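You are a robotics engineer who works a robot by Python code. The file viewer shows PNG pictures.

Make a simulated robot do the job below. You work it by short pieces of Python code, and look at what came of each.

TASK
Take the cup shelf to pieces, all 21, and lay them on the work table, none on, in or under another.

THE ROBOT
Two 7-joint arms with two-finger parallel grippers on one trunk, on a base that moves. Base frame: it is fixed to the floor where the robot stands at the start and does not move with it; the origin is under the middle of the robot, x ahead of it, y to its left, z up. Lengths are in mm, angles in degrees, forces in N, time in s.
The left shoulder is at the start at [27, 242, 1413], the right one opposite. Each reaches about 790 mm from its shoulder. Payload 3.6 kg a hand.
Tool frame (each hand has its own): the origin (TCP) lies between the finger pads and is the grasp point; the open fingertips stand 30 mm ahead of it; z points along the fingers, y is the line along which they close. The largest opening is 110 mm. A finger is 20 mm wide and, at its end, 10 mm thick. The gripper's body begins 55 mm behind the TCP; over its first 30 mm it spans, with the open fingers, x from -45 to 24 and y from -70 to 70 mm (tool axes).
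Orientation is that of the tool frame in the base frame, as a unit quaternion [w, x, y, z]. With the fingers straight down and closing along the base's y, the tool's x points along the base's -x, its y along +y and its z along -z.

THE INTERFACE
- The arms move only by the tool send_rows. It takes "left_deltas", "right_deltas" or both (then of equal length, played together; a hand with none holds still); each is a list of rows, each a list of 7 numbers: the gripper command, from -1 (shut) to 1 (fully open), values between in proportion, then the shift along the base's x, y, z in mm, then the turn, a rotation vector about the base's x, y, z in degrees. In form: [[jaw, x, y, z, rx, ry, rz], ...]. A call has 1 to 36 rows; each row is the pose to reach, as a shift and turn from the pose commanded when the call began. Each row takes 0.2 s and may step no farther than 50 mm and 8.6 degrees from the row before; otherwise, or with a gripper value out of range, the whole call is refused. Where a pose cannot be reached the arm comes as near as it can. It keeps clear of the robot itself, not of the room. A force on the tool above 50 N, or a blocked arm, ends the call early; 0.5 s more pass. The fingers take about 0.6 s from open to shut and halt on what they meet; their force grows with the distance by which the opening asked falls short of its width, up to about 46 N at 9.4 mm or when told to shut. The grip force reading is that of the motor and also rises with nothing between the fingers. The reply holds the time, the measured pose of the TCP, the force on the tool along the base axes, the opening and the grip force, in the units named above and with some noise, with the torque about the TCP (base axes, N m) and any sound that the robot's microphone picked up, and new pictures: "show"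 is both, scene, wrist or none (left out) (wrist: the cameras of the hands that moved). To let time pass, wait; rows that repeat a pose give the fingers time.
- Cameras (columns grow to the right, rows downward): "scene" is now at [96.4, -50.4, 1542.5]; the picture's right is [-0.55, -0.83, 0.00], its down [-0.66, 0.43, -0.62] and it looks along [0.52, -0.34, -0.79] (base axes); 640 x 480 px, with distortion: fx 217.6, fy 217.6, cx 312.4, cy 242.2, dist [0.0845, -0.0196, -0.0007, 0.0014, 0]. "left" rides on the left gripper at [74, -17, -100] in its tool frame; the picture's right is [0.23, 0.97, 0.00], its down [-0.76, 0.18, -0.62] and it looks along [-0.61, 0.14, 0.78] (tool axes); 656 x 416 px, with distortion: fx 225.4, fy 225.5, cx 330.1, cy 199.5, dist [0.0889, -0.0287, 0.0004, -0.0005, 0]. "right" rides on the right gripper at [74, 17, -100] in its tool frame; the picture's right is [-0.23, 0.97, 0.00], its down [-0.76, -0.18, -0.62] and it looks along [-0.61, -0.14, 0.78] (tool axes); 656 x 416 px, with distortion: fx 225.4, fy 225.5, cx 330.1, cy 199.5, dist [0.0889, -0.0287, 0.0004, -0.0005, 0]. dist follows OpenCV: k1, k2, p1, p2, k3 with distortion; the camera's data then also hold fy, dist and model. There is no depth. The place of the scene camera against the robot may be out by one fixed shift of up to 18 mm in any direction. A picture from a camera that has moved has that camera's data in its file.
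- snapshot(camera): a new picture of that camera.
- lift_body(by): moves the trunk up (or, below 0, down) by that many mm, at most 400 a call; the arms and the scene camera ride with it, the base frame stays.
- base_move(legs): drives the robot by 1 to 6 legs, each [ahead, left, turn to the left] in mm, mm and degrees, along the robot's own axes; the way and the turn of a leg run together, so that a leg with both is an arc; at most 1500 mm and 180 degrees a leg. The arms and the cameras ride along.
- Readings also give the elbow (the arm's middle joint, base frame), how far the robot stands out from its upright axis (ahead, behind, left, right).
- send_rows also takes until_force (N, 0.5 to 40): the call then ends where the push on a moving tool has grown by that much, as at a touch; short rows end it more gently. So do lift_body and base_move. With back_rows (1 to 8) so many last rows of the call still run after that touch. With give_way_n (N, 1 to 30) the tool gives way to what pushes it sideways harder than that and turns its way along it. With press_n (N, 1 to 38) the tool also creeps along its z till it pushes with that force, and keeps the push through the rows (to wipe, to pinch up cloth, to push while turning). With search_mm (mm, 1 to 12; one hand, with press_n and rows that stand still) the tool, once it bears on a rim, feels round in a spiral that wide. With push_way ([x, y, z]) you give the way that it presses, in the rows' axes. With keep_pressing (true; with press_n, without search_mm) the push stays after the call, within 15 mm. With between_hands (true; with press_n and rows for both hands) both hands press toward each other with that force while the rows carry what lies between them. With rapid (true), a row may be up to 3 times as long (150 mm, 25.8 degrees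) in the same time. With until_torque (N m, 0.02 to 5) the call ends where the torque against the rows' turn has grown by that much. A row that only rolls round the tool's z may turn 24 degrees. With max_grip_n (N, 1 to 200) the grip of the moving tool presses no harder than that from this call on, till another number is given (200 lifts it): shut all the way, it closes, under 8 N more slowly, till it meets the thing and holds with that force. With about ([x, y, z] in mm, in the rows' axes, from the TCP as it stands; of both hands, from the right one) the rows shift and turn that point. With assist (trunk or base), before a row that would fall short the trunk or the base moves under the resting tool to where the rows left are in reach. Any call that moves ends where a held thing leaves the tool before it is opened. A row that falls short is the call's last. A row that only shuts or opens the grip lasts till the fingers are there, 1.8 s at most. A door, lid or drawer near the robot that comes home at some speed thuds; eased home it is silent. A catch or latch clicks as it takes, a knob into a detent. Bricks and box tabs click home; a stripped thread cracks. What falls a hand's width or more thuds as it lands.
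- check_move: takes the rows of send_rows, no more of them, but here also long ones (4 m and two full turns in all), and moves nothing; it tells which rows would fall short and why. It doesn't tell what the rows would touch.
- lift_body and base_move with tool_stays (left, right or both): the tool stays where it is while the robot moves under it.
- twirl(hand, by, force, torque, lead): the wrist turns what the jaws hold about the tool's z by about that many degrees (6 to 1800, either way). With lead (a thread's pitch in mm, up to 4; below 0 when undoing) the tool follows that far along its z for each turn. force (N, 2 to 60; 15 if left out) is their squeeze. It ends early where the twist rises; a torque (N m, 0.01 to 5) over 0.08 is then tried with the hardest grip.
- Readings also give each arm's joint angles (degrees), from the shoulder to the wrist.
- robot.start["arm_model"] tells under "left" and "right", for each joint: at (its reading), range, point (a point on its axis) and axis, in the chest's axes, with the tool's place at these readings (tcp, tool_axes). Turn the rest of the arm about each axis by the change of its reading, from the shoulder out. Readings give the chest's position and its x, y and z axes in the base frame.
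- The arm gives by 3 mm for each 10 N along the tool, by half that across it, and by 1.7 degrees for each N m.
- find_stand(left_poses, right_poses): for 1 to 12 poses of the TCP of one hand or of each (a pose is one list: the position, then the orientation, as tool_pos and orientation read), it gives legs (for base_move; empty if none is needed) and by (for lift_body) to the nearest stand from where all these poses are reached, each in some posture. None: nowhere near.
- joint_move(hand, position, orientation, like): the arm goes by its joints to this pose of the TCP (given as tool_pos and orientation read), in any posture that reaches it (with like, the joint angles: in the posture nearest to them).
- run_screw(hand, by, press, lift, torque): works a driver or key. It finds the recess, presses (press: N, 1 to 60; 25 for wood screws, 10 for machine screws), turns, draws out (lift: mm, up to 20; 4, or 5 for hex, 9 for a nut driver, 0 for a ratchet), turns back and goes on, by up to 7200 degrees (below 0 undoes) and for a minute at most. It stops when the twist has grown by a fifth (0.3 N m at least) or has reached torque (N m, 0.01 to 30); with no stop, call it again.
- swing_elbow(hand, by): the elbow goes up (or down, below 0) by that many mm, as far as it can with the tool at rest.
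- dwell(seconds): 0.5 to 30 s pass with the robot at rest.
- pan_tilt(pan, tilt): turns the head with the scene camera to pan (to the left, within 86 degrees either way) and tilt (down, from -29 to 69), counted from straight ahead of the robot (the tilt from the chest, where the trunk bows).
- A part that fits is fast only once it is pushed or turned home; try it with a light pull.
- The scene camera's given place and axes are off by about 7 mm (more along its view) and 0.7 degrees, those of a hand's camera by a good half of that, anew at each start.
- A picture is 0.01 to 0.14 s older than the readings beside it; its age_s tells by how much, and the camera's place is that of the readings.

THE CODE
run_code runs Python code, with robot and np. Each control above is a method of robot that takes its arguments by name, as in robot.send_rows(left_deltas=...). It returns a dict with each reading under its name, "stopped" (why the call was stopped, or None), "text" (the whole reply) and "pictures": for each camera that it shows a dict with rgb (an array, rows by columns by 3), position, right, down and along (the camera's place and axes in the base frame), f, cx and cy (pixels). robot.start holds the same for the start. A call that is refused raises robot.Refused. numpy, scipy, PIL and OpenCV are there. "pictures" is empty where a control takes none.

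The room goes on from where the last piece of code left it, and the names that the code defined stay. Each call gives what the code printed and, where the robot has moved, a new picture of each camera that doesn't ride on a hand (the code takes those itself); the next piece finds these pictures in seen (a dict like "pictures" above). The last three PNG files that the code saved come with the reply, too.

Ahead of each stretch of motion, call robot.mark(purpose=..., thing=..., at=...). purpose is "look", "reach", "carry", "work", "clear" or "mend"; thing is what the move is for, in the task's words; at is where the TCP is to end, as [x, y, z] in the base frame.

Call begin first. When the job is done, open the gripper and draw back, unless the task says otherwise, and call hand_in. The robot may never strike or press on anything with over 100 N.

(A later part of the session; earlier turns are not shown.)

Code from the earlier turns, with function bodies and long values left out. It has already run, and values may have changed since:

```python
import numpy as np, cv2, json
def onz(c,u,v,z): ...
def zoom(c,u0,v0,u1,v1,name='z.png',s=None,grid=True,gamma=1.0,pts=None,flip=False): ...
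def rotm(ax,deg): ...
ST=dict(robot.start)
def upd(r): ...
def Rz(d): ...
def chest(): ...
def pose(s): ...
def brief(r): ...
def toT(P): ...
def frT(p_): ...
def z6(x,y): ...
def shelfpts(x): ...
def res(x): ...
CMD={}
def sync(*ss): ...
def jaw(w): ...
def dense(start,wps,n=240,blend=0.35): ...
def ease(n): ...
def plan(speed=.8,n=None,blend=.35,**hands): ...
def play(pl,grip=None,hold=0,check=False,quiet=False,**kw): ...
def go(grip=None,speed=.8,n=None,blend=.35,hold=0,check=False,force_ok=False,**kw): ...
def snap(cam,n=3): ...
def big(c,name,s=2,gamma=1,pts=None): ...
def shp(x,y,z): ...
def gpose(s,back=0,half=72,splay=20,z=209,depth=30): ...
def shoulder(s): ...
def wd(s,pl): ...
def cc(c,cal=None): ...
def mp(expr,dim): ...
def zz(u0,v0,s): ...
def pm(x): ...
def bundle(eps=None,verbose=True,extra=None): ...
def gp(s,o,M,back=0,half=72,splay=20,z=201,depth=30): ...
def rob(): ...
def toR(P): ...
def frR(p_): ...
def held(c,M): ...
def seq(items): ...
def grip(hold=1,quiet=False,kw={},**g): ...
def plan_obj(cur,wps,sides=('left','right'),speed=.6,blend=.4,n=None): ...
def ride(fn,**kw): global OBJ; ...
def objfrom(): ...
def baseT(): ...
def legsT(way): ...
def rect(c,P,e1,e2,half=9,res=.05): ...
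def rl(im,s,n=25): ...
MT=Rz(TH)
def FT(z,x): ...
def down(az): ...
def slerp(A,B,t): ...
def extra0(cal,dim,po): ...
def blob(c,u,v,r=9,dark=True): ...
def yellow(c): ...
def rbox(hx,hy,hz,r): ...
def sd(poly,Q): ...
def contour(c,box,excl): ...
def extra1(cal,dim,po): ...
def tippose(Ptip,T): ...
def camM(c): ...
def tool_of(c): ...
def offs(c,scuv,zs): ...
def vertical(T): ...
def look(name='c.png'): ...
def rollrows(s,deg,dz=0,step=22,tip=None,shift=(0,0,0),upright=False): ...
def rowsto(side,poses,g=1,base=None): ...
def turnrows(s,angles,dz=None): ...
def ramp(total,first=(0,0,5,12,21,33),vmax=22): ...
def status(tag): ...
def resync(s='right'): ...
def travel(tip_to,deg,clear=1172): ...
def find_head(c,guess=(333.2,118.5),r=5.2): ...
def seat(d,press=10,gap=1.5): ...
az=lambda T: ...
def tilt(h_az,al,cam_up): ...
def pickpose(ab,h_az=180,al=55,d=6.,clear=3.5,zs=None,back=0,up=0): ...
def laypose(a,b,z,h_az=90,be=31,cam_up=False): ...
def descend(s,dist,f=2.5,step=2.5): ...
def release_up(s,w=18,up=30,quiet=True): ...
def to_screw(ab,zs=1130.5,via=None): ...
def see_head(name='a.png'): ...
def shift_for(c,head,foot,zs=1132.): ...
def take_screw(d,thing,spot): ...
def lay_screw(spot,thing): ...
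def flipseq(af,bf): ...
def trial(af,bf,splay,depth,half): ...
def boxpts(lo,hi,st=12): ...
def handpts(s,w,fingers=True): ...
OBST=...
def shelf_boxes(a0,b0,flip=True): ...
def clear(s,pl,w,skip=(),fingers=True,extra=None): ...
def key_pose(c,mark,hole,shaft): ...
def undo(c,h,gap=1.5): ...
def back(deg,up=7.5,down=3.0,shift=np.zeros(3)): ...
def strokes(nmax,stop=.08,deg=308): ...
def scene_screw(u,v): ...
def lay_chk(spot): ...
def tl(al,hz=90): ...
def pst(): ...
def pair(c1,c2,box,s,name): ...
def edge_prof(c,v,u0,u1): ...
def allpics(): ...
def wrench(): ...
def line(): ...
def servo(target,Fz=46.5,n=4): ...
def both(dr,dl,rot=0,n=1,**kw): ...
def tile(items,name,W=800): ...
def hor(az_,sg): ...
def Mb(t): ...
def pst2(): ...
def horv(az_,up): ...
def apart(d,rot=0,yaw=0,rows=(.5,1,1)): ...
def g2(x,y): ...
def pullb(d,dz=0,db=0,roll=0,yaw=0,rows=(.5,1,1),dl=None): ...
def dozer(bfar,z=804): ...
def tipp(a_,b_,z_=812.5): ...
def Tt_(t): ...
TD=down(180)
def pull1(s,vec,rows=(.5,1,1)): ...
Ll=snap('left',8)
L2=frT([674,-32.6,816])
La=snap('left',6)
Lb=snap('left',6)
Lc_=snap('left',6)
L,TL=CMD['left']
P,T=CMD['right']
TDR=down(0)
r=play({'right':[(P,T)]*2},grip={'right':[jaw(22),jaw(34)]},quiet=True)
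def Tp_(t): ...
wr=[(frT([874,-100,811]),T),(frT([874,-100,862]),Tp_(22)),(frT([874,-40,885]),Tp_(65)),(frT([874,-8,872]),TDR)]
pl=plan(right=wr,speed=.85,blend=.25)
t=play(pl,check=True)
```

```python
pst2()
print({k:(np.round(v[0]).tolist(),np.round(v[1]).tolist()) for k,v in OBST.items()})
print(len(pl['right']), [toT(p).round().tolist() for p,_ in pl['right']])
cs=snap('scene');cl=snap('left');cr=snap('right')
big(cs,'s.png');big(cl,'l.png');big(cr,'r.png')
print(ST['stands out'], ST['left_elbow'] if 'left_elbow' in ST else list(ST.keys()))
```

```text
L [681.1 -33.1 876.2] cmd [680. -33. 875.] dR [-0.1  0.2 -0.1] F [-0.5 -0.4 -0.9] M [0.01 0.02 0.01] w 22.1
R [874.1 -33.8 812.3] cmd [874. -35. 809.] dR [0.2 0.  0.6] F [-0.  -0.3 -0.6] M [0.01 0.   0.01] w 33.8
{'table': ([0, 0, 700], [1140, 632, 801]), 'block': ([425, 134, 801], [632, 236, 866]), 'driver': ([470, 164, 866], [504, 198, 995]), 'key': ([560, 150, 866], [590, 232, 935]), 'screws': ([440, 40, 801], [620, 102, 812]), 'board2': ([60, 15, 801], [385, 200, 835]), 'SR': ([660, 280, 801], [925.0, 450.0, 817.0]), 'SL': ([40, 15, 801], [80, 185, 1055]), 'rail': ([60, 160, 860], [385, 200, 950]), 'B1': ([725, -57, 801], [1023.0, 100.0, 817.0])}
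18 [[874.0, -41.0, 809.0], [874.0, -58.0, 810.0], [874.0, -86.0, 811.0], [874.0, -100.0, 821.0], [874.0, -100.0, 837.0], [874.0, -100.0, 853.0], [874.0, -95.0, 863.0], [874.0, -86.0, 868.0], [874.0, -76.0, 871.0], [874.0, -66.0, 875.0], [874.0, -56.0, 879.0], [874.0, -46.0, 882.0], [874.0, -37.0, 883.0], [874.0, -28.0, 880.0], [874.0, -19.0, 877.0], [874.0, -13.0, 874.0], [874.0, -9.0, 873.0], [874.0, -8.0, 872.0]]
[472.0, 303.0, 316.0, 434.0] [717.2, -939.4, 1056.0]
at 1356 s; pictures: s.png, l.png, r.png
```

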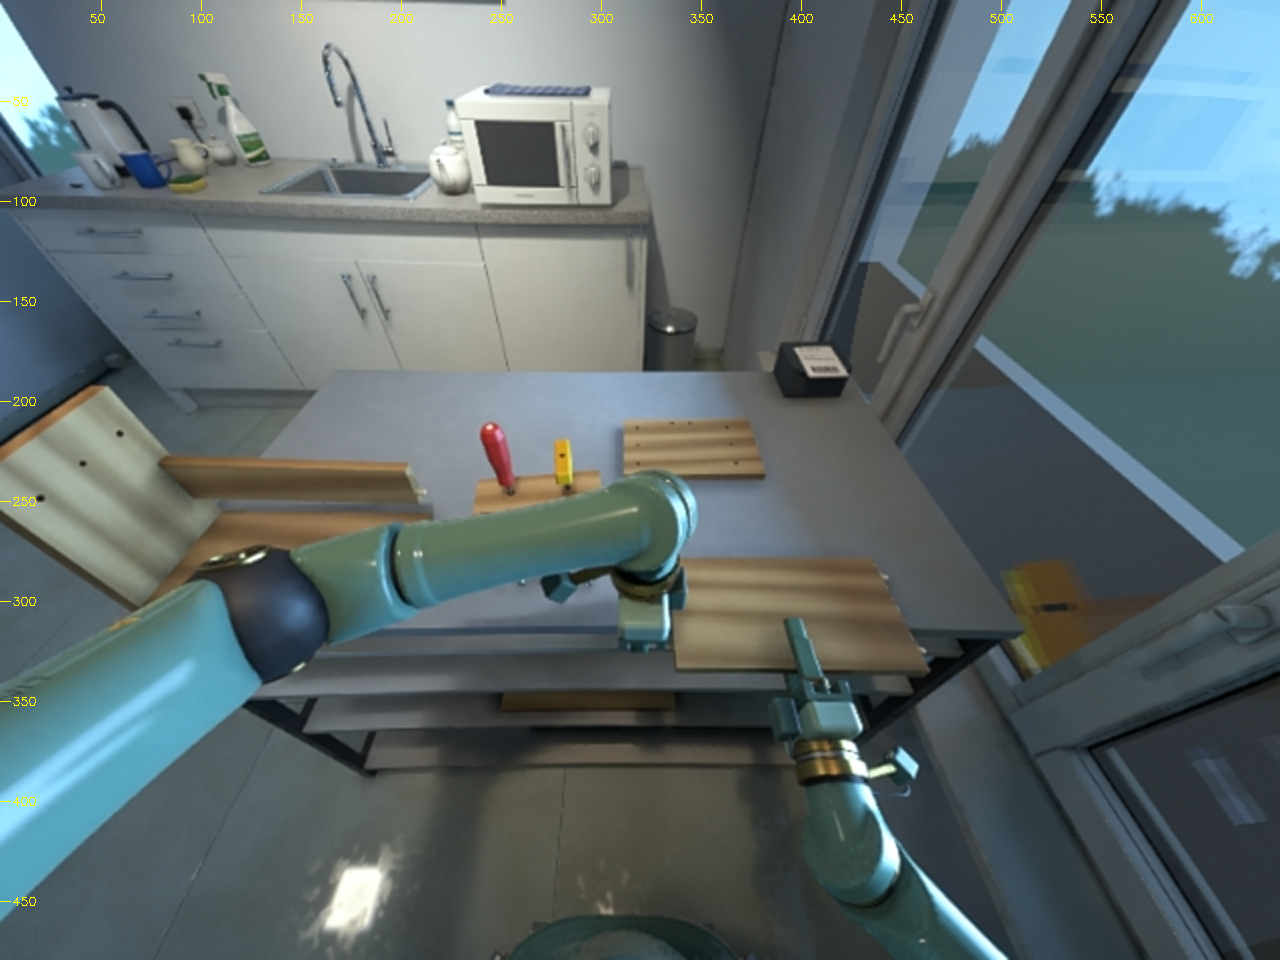

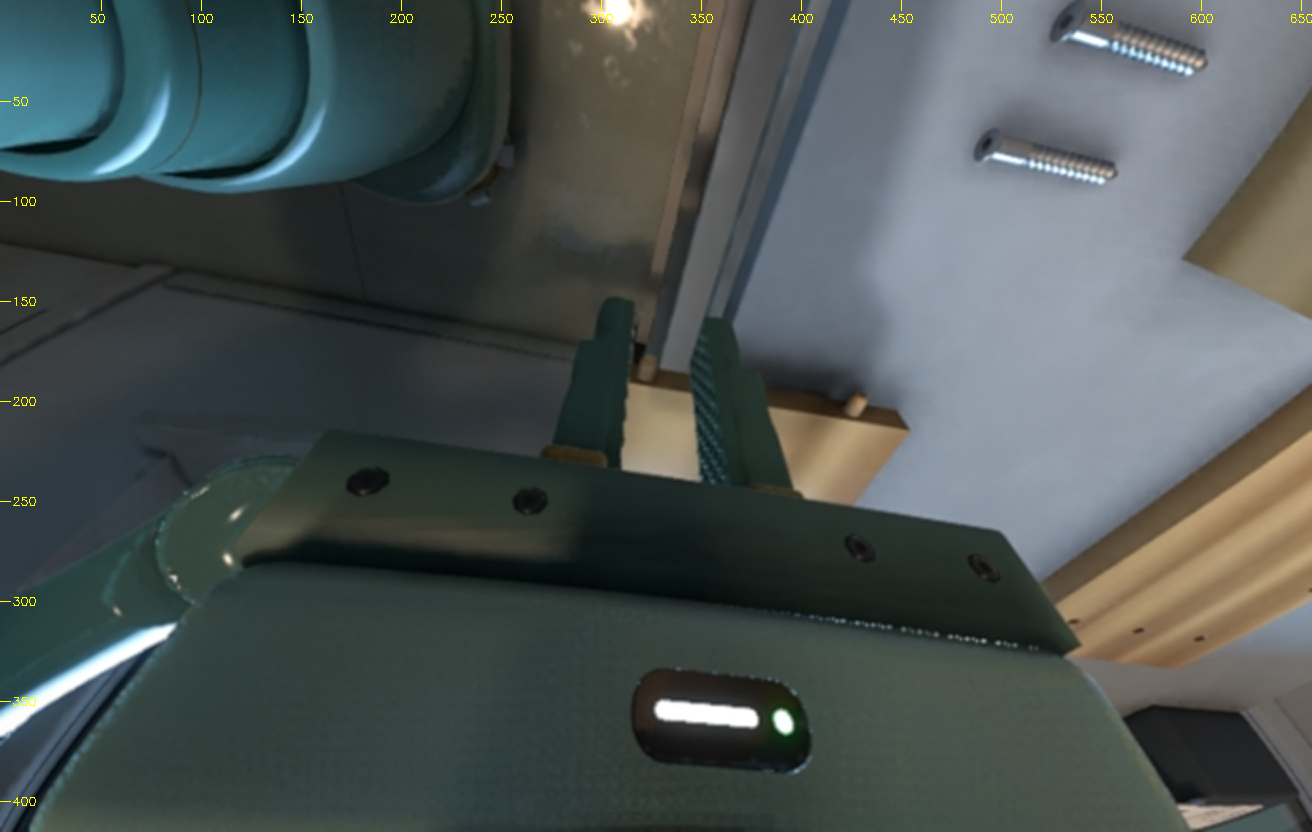

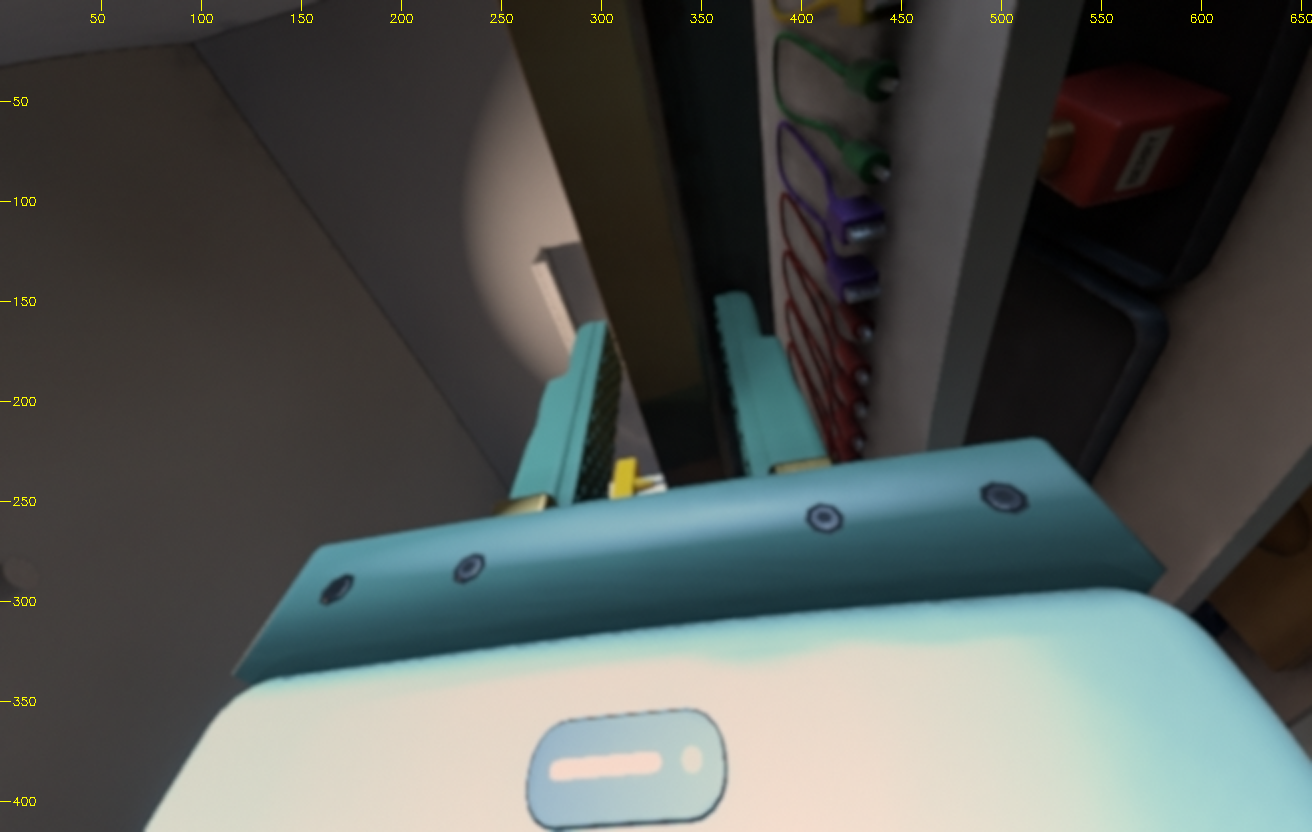

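```python
print(clear('right',pl['right'],34,skip=('B1',)), clear('right',pl['right'][3:],34))
robot.mark(purpose='reach',thing='upper board',at=frT([874,67,872]).tolist())
n=len(pl['right'])
g=[jaw(34)]*4+list(np.linspace(jaw(34),-1,6))
r=play(pl,grip={'right':g})
pst2();print(ST['stands out'],toT(ST['right_elbow']).round(),toT(ST['left_elbow']).round(),baseT())
```

```text
{'table': (11, 0)} {'B1': (14, 0)}
t=1359.6 stopped=None
L p=[1005.0, -934.8, 876.3] F=[-0.9, 0.1, -1.3] M=[0.01, 0.0, 0.02] w=22.1 g=0.1 q=[65, 8, -80, 91, 98, -117, 28]
R p=[1198.6, -961.6, 873.1] F=[-0.9, -1.3, -0.5] M=[0.04, 0.03, 0.0] w=0.0 g=36.0 q=[29, 19, -22, 106, 102, -163, 12]
right joints allow a turn about the tool's z of: [160.0, -180.0]
stops so far: 3, the hardest at 53 N
L [681.2 -33.1 876.3] cmd [680. -33. 875.] dR [-0.1  0.2 -0.1] F [-0.9 -0.1 -1.3] M [0.01 0.   0.02] w 22.1
R [875.   -7.5 873.1] cmd [874.  -8. 872.] dR [ 0.2  0.5 -0. ] F [-0.5 -1.5 -0.5] M [0.03 0.04 0.  ] w 0.0
[496.0, 303.0, 316.0, 401.0] [ 994. -247.  952.] [ 405. -114. 1056.] [np.float64(657.1942567638694), np.float64(-445.4725568164499), np.float64(89.87251532568284)]
at 1360 s; pictures: scene
```

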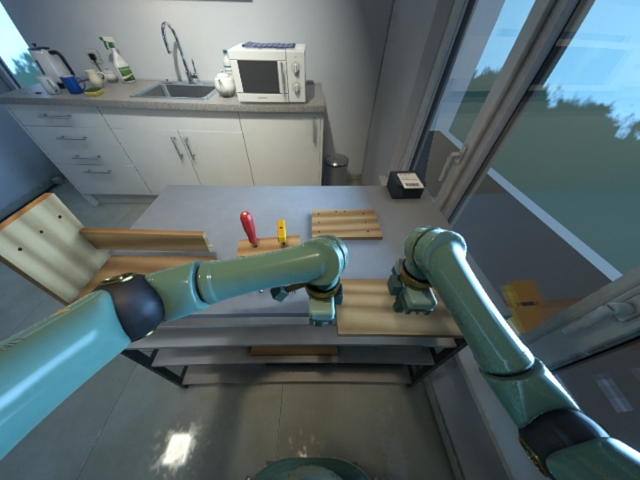

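```python
robot.mark(purpose='reach',thing='upper board',at=frT([874,70,872]).tolist())
r=ride(robot.base_move,legs=legsT([[657,-367,90]]))
pst2();print(baseT(),toT(ST['right_elbow']).round(),toT(ST['left_elbow']).round())
cl=snap('left');cr=snap('right');cs=snap('scene')
big(cl,'l.png');big(cr,'r.png');big(cs,'s.png')
```

```text
t=1361.3 stopped=None
L p=[1025.2, -858.6, 875.8] F=[-0.1, -0.3, 0.4] M=[0.01, -0.01, 0.0] w=22.1 g=0.0 q=[65, 8, -80, 91, 98, -117, 28]
R p=[1219.6, -887.3, 873.7] F=[1.1, -0.9, -0.2] M=[0.02, 0.01, 0.0] w=0.0 g=35.3 q=[29, 19, -22, 106, 102, -163, 12]
stops so far: 3, the hardest at 53 N
[894.1, -1253.7, 74.5] [907.8, -1212.4, 1218.9] [495.0, 319.0, 316.0, 401.0]
L [680.5  45.7 875.8] cmd [679.2  45.8 874.5] dR [-0.1  0.1 -0.1] F [-0.  -0.3  0.4] M [ 0.01 -0.01  0.  ] w 22.1
R [875.5  69.7 873.7] cmd [874.5  69.2 872.6] dR [ 0.3  0.5 -0. ] F [ 1.3 -0.6 -0.2] M [0.02 0.01 0.  ] w 0.0
[np.float64(659.0118292818768), np.float64(-369.9793357291114), np.float64(89.87251532568284)] [ 993. -170.  948.] [ 404.  -37. 1058.]
at 1361 s; pictures: scene, l.png, r.png, s.png
```

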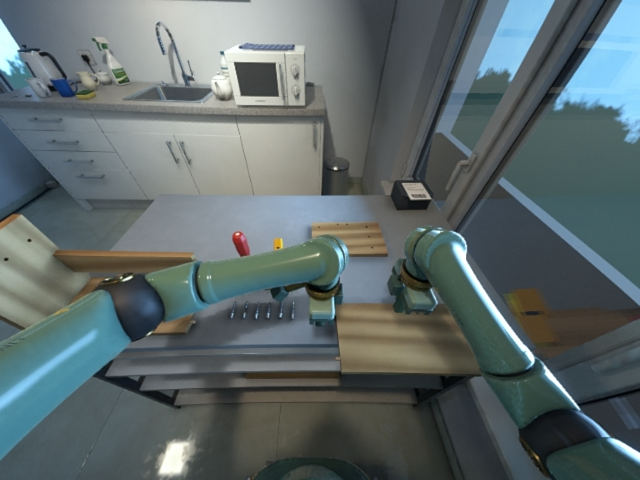

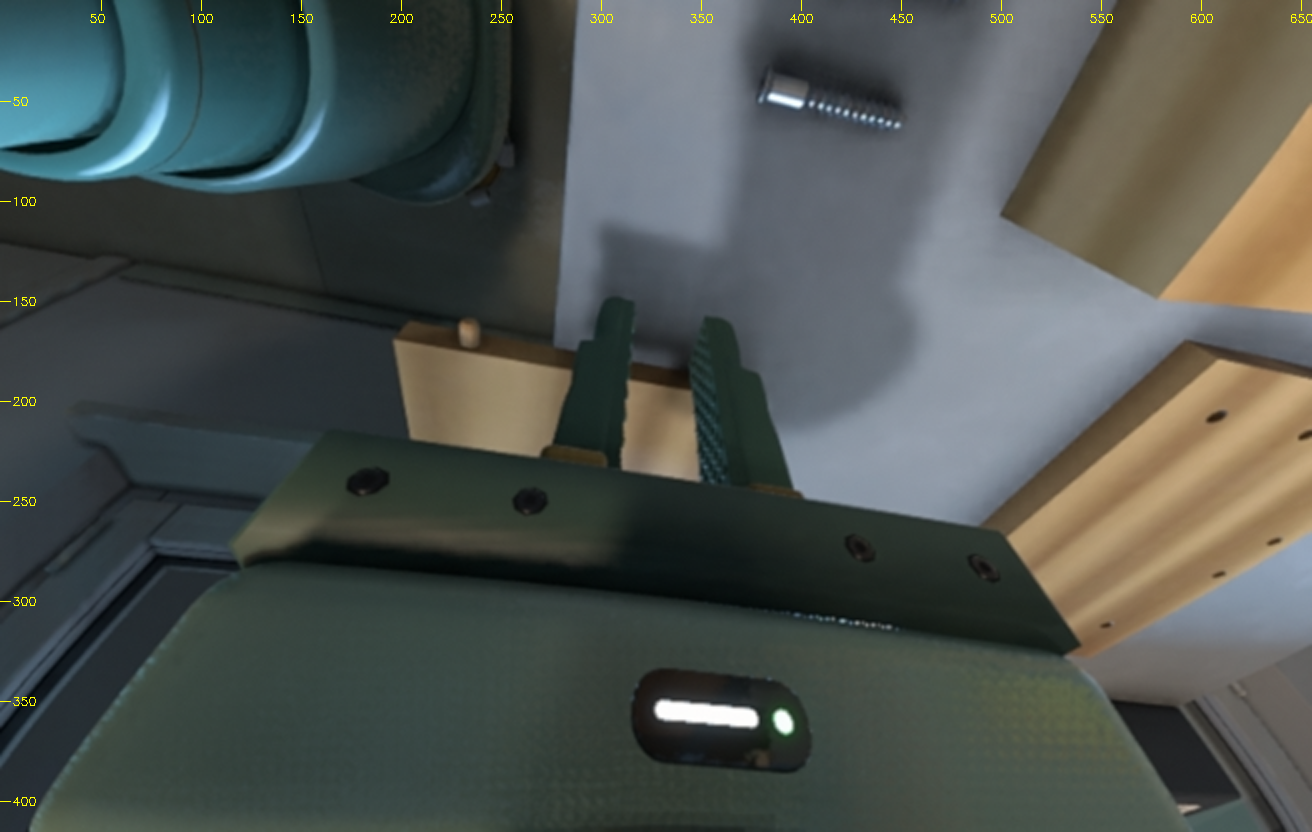

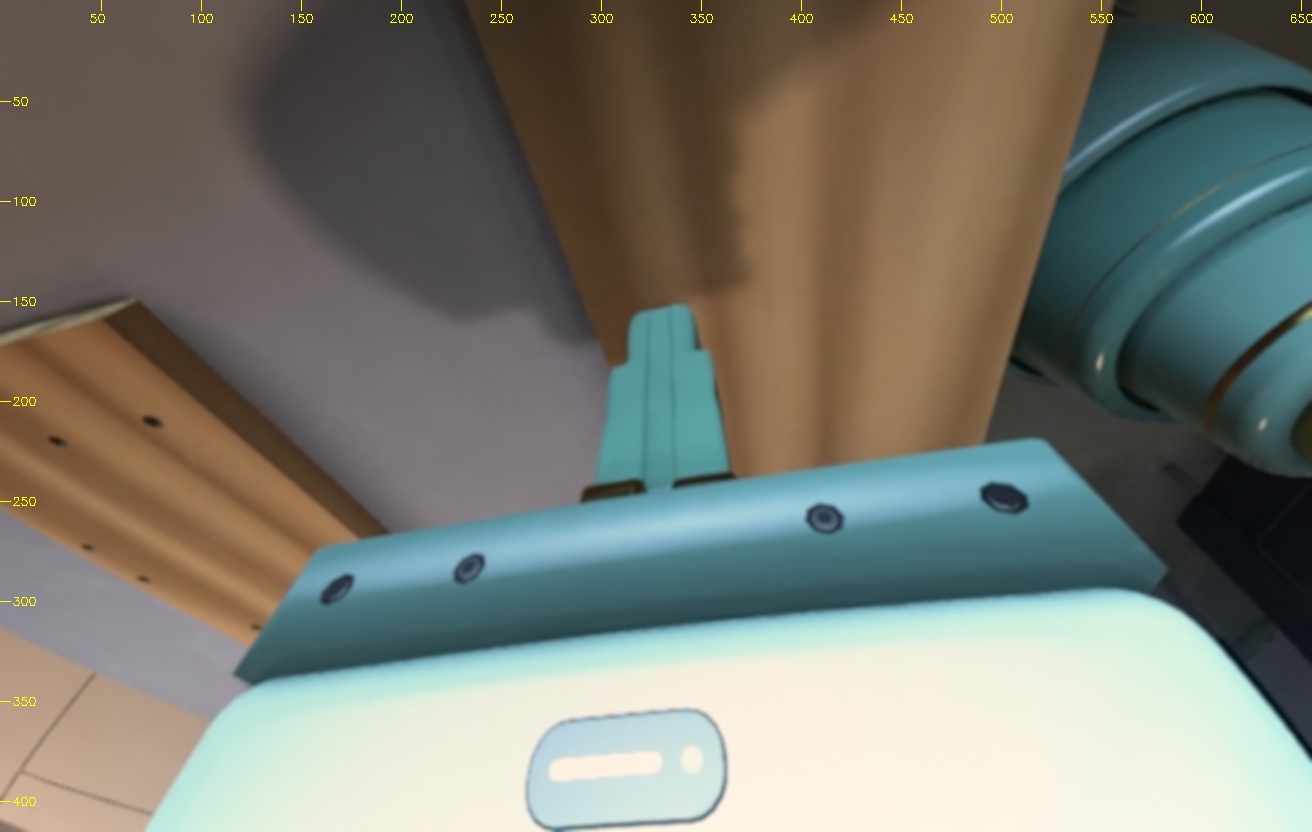

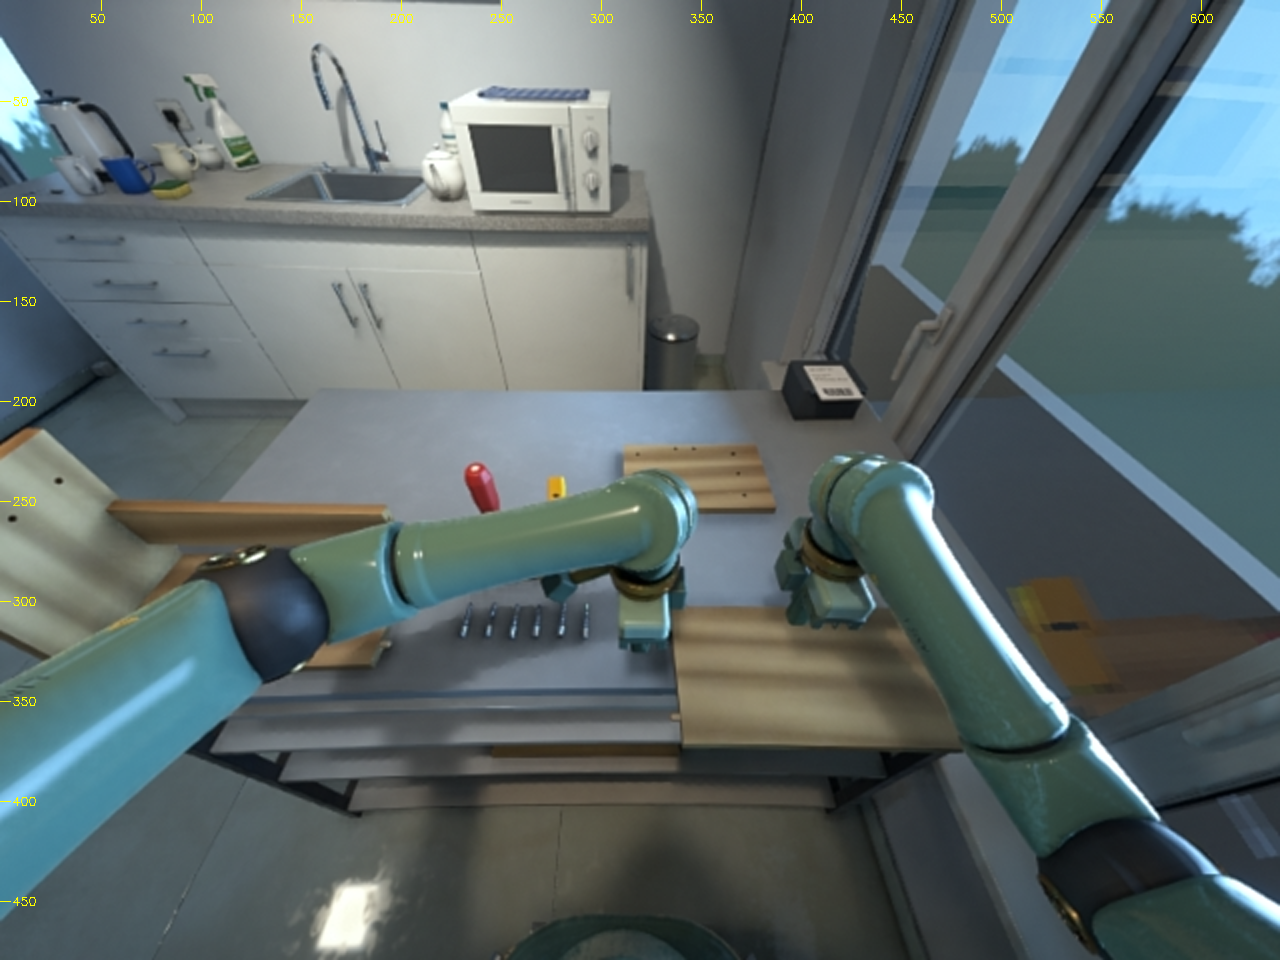

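```python
L=cc(cl);Rr=cc(cr);S=cc(cs)
for nm,(x,y),z in [('FL corner top',(394,340),817),('end edge',(575,367),817),('end edge',(688,385),817),('front edge',(410,438),817),('dowel tip',(468,323),809),('table edge',(577,10),801),('table edge',(555,335),801),('block corner',(1001,213),801),('block corner top',(1157,297),865),('SR corner',(1219,360),817)]:
    print(nm,toT(onz(L,*g2(x,y),z)).round(1))
for nm,(x,y),z in [('back edge',(467,5),817),('back edge',(608,360),817),('front edge',(1110,5),817),('front edge',(985,438),817),('SR corner',(104,321),817)]:
    print('R',nm,toT(onz(Rr,*g2(x,y),z)).round(1))
for nm,(x,y),z in [('FL',(681,743),817),('BL',(673,607),817),('FR',(962,748),817),('table edge',(400,691),801),('table edge',(670,693),801)]:
    print('S',nm,toT(onz(S,*g2(x,y),z)).round(1))
```

```text
FL corner top [723.6 -58.  817. ]
end edge [720.6  14.9 817. ]
end edge [719.3  65.8 817. ]
front edge [780.4 -58.2 817. ]
dowel tip [713.8 -31.6 809. ]
table edge [605.2   2.5 801. ]
table edge [716.5   3.2 801. ]
block corner [628.6 162.2 801. ]
block corner top [629.9 167.7 865. ]
SR corner [659.8 274.5 817. ]
R back edge [966.4 104.  817. ]
R back edge [854.6 102.2 817. ]
R front edge [928.9 -54.1 817. ]
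R front edge [772.2 -56.9 817. ]
R SR corner [912.3 279.4 817. ]
S FL [717.2 -64.2 817. ]
S BL [721.2  94.9 817. ]
S FR [1012.   -60.1  817. ]
S table edge [388.1  -4.3 801. ]
S table edge [710.7  -8.6 801. ]
at 1361 s; pictures: none, as the robot has not moved
```

```python
OBST['block']=([425,156,801],[634,240,866])
pl=plan(right=[(frT([874.5,73,850]),TDR)],left=[(frT([706,137,868]),TD)])
print(play(pl,check=True),clear('left',pl['left'],22),wd('left',pl['left']))
robot.mark(purpose='reach',thing='upper board',at=frT([874.5,73,847]).tolist())
r=play(pl,grip={'left':jaw(17)},quiet=True);print(r['stopped']);pst2()
robot.mark(purpose='carry',thing='upper board',at=frT([874.5,140,847]).tolist())
P,T=CMD['right']
f=[0,0,0]+list(ease(6)[0])
r=play({'right':[(P+MT[:,1]*67*t,T) for t in f]},press_n=16,push_way=[0,0,-1])
pst2()
cl=snap('left');cr=snap('right');big(cl,'l.png');big(cr,'r.png')
```

```text
every row is in reach {'B1': (25, 3), 'table': (37, 4)} [470. 492. 522. 544. 551.]
None
L [706.2 135.6 871.7] cmd [706. 137. 868.] dR [-0.   0.3 -0. ] F [-0.4  0.5 -0.3] M [-0.01  0.02  0.02] w 17.1
R [875.2  74.7 851.3] cmd [874.5  73.  850. ] dR [ 0.3  0.5 -0. ] F [0.4 0.5 0.4] M [ 0.01 -0.04  0.02] w 0.0
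t=1365.0 stopped=None
L p=[1074.2, -779.7, 871.6] F=[0.1, 0.8, -0.2] M=[-0.01, -0.01, 0.0] w=17.1 g=0.1 q=[69, -4, -74, 60, 92, -110, 5]
R p=[1238.6, -818.0, 846.1] F=[-1.6, -6.6, 15.5] M=[-0.22, -0.08, -0.06] w=0.0 g=35.7 q=[38, 15, -23, 84, 78, -138, -15]
right joints allow a turn about the tool's z of: [190.0, -150.0]
stops so far: 3, the hardest at 53 N
L [706.8 134.8 871.6] cmd [706. 137. 868.] dR [ 0.1  0.2 -0. ] F [-0.1  0.8 -0.2] M [-0.01 -0.01  0.  ] w 17.1
R [875.4 141.6 846.1] cmd [874.5 140.  850. ] dR [ 0.3  0.3 -0. ] F [ 0.2 -6.8 15.5] M [-0.19 -0.14 -0.06] w 0.0
at 1365 s; pictures: scene, l.png, r.png
```

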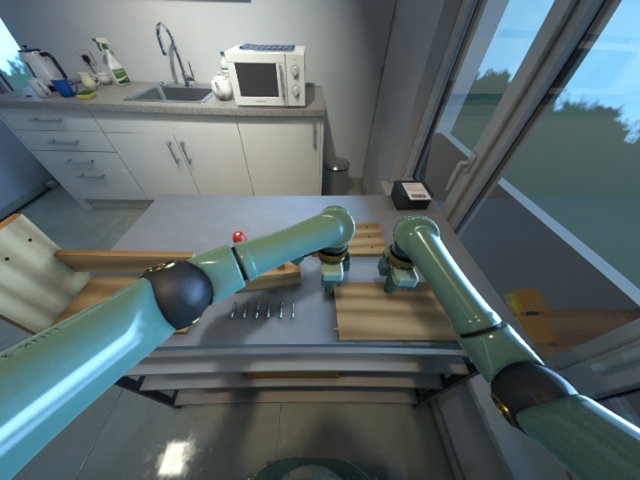

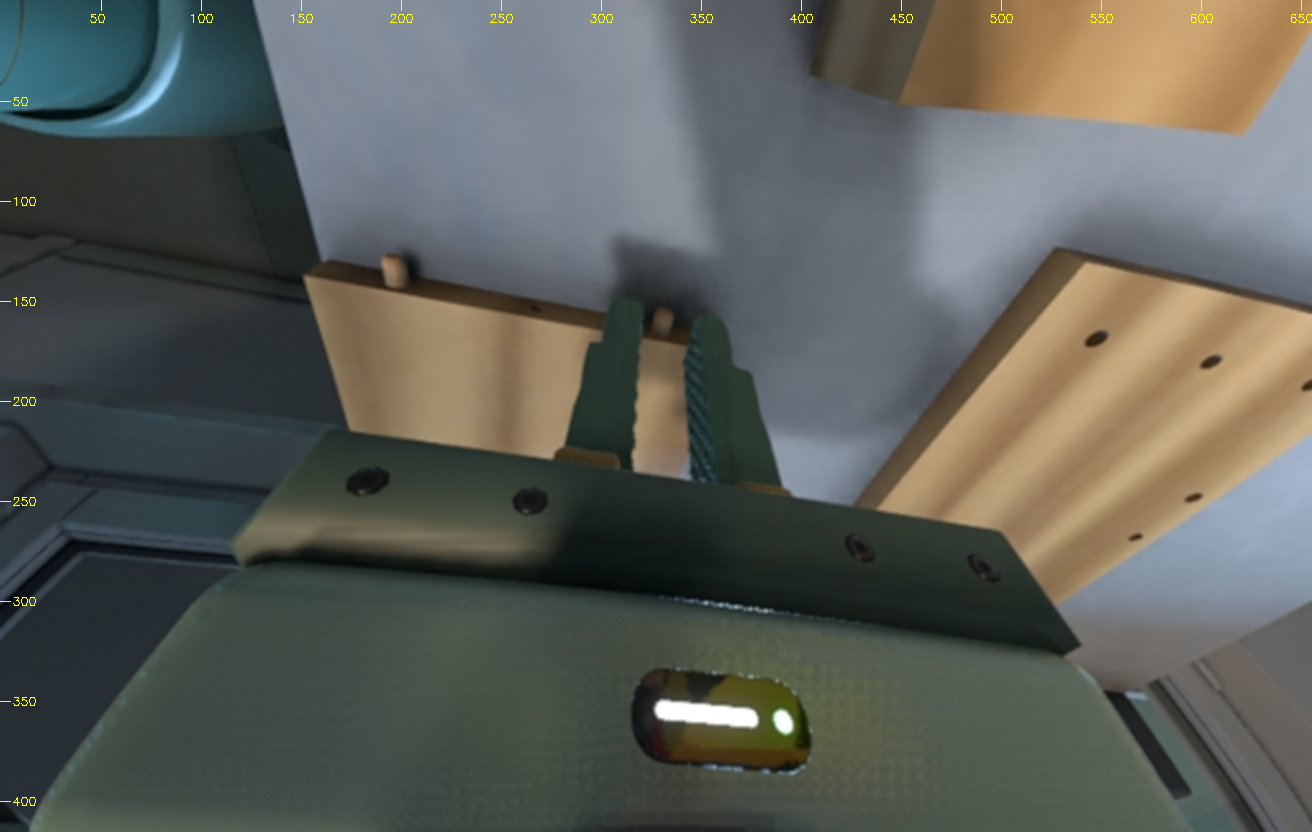

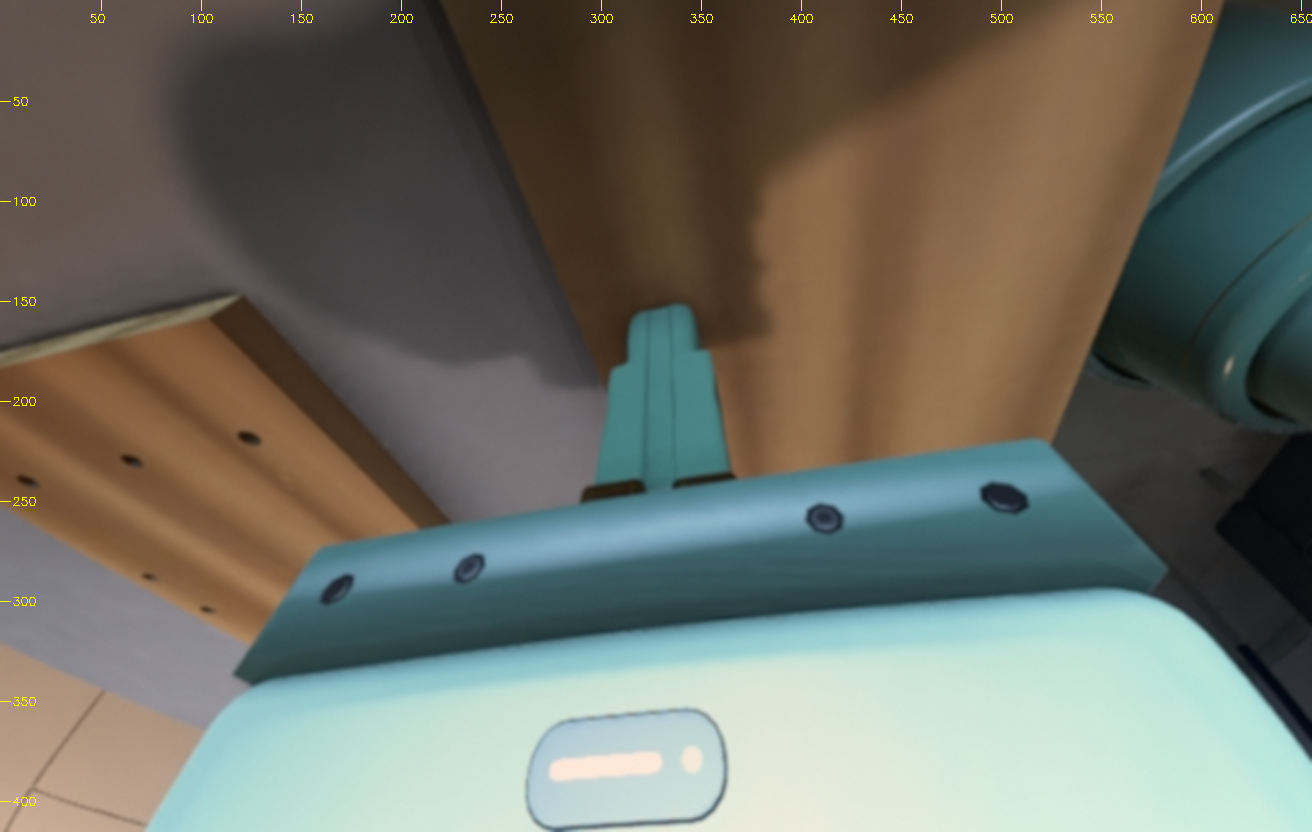

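```python
L=cc(cl)
zoom(cl,140,110,370,200,'z.png',s=6,gamma=.8)
for nm,(x,y),z in [('FL corner top',(304,276),817),('end edge',(600,329),817),('end edge',(684,345),817),('dowel tip',(394,260),809),('dowel2 tip',(664,313),809),('table edge',(255,5),801),('table edge',(320,255),801),('SR corner',(1082,265),817),('block',(811,72),801)]:
    print(nm,toT(onz(L,*g2(x,y),z)).round(1))
print(ST['chest position'],ST['trunk travel'] if 'trunk travel' in ST else '')
```

```text
FL corner top [723.6   8.4 817. ]
end edge [720.8 112.7 817. ]
end edge [720.6 147.1 817. ]
dowel tip [714.2  35.3 809. ]
dowel2 tip [712.4 136.9 809. ]
table edge [650.2   5.6 801. ]
table edge [722.9   5.3 801. ]
SR corner [660.  273.3 817. ]
block [628.5 163.5 801. ]
[907.4, -1213.1, 1218.8]
at 1365 s; pictures: z.png
```

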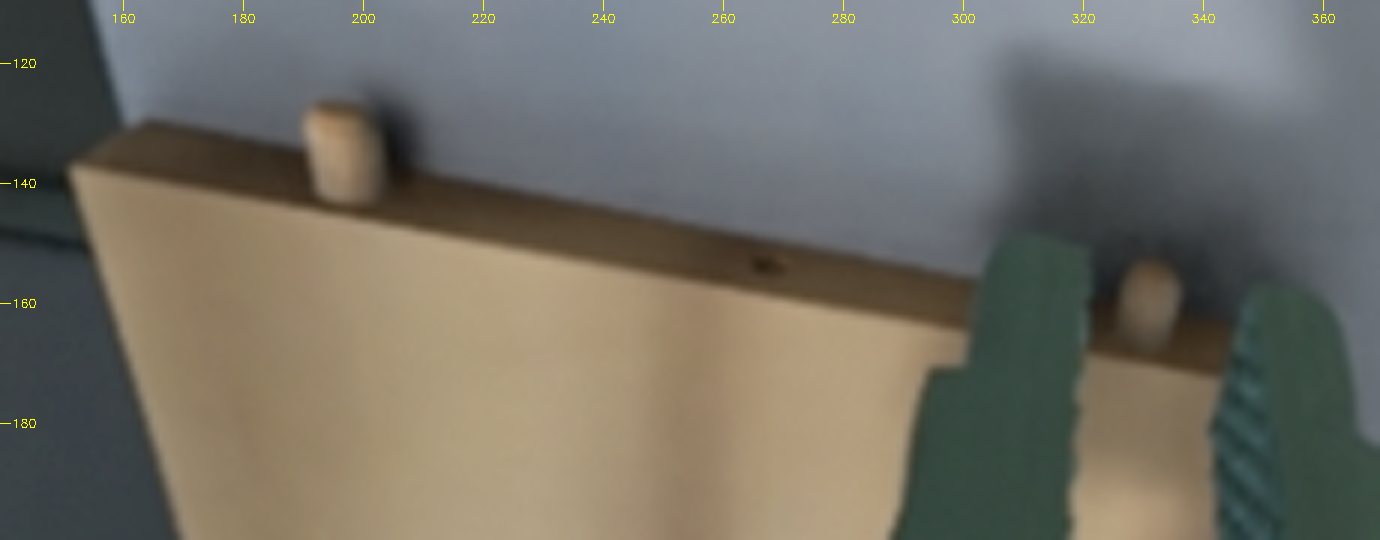

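```python
sync('right')
off=CMD['left'][0]-pose('left')[0]
TDy=Rz(1.25)@TD
pl=plan(left=[(frT([708,136.2,848])+off,TDy),(frT([708.5,136.2,835.5])+off,TDy),(frT([712.7,136.2,834.3])+off,TDy)],speed=.5)
n=len(pl['left']);P,T=CMD['right']
pl['right']=[(P+np.array([0,0,-5.8])*t-MT[:,1]*1.5*t,T) for t in ease(n)[0]]
print(n,play(pl,check=True))
robot.mark(purpose='reach',thing='dowel',at=frT([713,136,834]).tolist())
r=play(pl,quiet=True);print(r['stopped']);pst2()
cl=snap('left');zoom(cl,280,120,390,210,'z.png',s=8,gamma=.7)
```

```text
4 every row is in reach
None
L [712.  136.1 833. ] cmd [711.9 138.4 830.7] dR [ 0.1  0.1 -0.1] F [ 0.3  0.9 -0.7] M [-0.02  0.    0.01] w 17.1
R [875.3 141.4 846. ] cmd [875.4 140.1 840.3] dR [ 0.5 -0.1 -0.1] F [ 1.1 -3.3 28.5] M [-0.14 -0.17 -0.04] w 0.0
at 1367 s; pictures: scene, z.png
```

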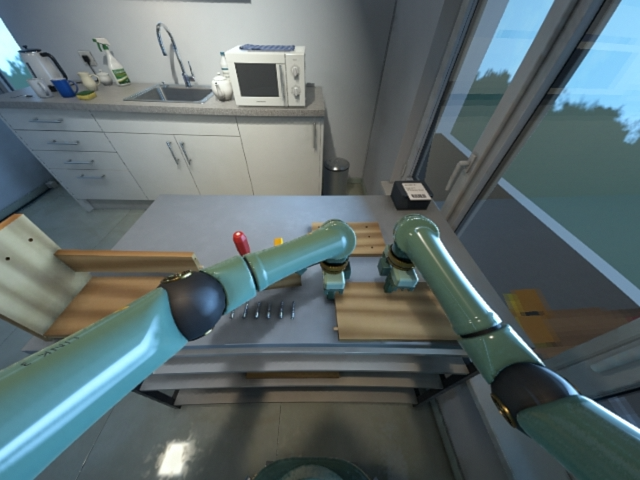

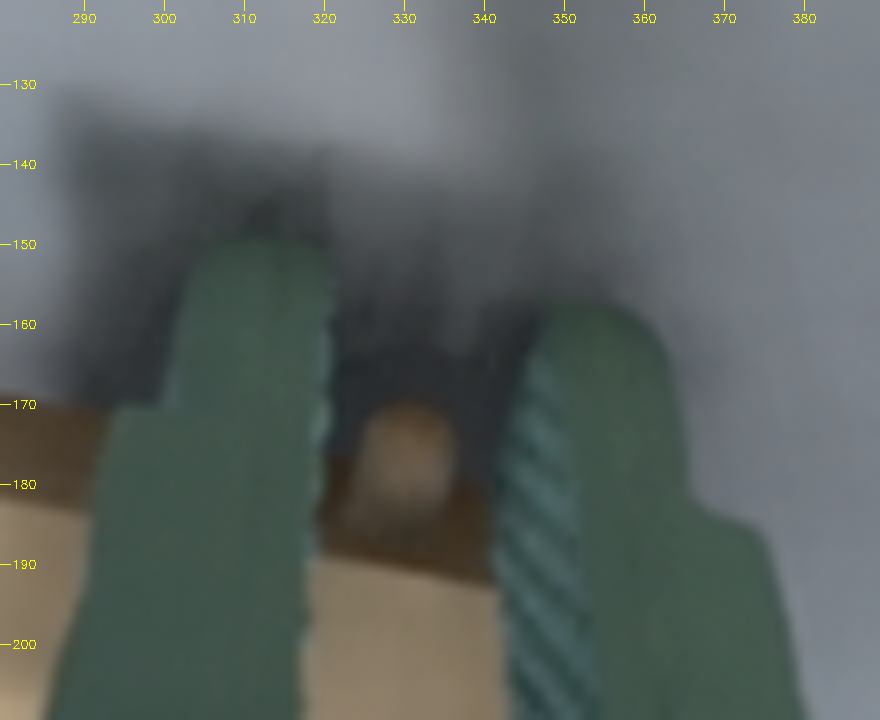

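```python
P,T=CMD['left'];Q,U=CMD['right']
P1=P+MT[:,0]*.9+[0,0,.8];Q1=Q-[0,0,3.]
r=play({'left':[(P1,T),(P1,T)],'right':[(Q1,U),(Q1,U)]},grip={'left':[jaw(14),-1]},quiet=True);print(r['stopped'],ST['left_grasp_force']);pst2()
if 4<ST['left_gripper_width']<9:
    robot.mark(purpose='work',thing='dowel',at=frT([684,136,834]).tolist())
    dvec=MT@np.array([-1,-.022,0])
    r,F=pull1('left',dvec*29,rows=(1,));brief(r);pst2()
cl=snap('left');zoom(cl,270,130,400,240,'z.png',s=8,gamma=.7)
```

```text
None 46.1
L [714.2 137.8 835. ] cmd [712.8 138.4 831.5] dR [0.1 0.  0. ] F [1.3 1.2 0.9] M [ 0.12 -0.12  0.03] w 6.0
R [874.9 141.5 846. ] cmd [875.4 140.1 837.3] dR [ 0.5 -0.1 -0. ] F [-0.5 -8.7 37.2] M [-0.29 -0.19 -0.1 ] w 0.0
1368.3 F [12.6 -5.7  1.5] w 5.9 p [694.4 134.5 835.8] other [864.8 142.1 846.8] [-17.6   0.   30.1] None
t=1368.3 stopped=None
L p=[1062.2, -776.7, 835.8] F=[10.6, -8.8, 1.5] M=[-0.24, -0.33, 0.1] w=5.9 g=45.0 q=[65, -3, -74, 58, 87, -103, 0]
R p=[1228.5, -814.7, 846.8] F=[-17.0, 4.7, 30.1] M=[-0.06, 0.28, -0.1] w=0.0 g=35.6 q=[38, 14, -24, 84, 77, -136, -16]
left joints allow a turn about the tool's z of: [170.0, -170.0]
stops so far: 3, the hardest at 53 N
L [694.4 134.5 835.8] cmd [683.8 137.7 831.5] dR [-0.4 -1.8 -0.2] F [12.6 -5.7  1.5] M [-0.14 -0.38  0.1 ] w 5.9
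R [864.8 142.1 846.8] cmd [875.4 140.1 837.3] dR [0.7 1.4 0.2] F [-17.6   0.   30.1] M [-0.13  0.25 -0.1 ] w 0.0
at 1368 s; pictures: scene, z.png
```

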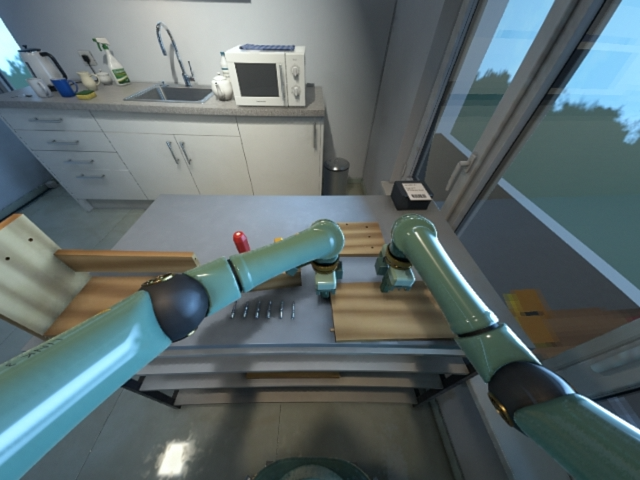

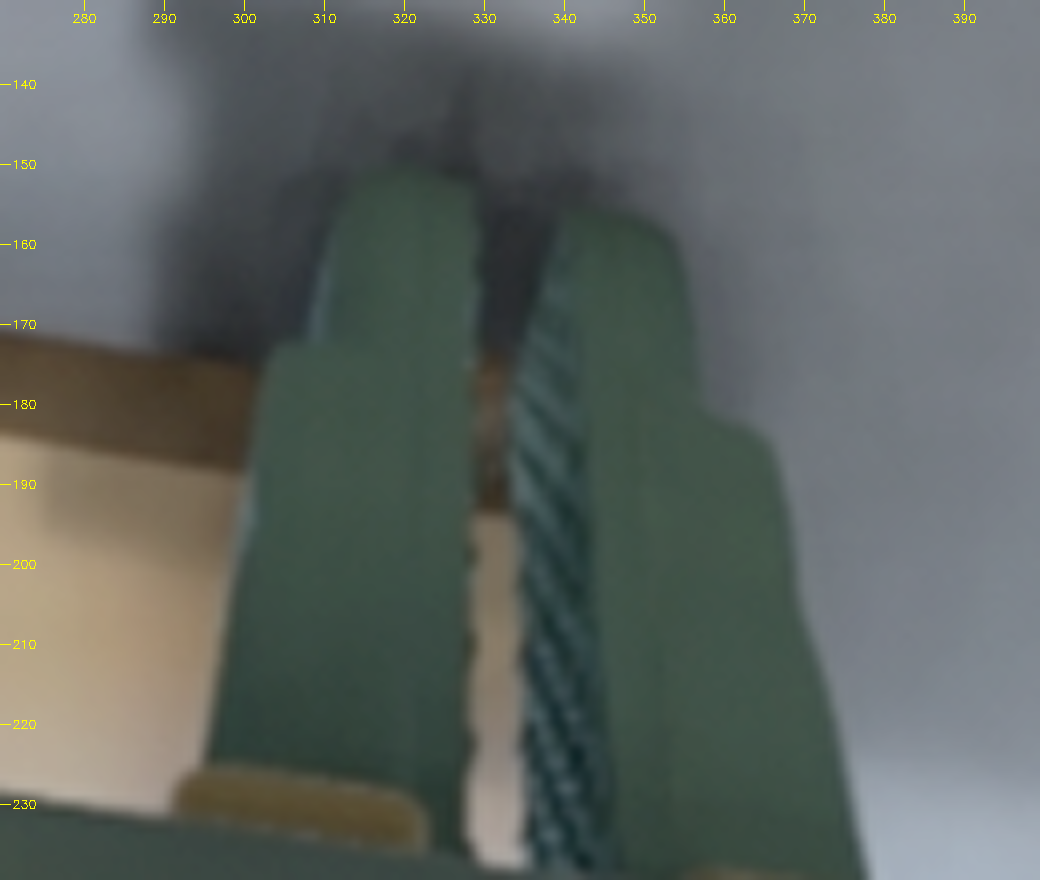

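```python
r=upd(robot.snapshot(camera='left'));print(r['text'][:1500]);
cl2=snap('left');cr=snap('right');cs=snap('scene')
zoom(cl2,140,110,400,240,'z.png',s=5,gamma=.7)
big(cr,'r.png');big(cs,'s.png')
pst2()
```

```text
taken
L [694.4 134.5 835.8] cmd [683.8 137.7 831.5] dR [-0.4 -1.8 -0.2] F [12.6 -5.7  1.5] M [-0.14 -0.38  0.1 ] w 5.9
R [864.8 142.1 846.8] cmd [875.4 140.1 837.3] dR [0.7 1.4 0.2] F [-17.6   0.   30.1] M [-0.13  0.25 -0.1 ] w 0.0
at 1368 s; pictures: z.png, r.png, s.png
```

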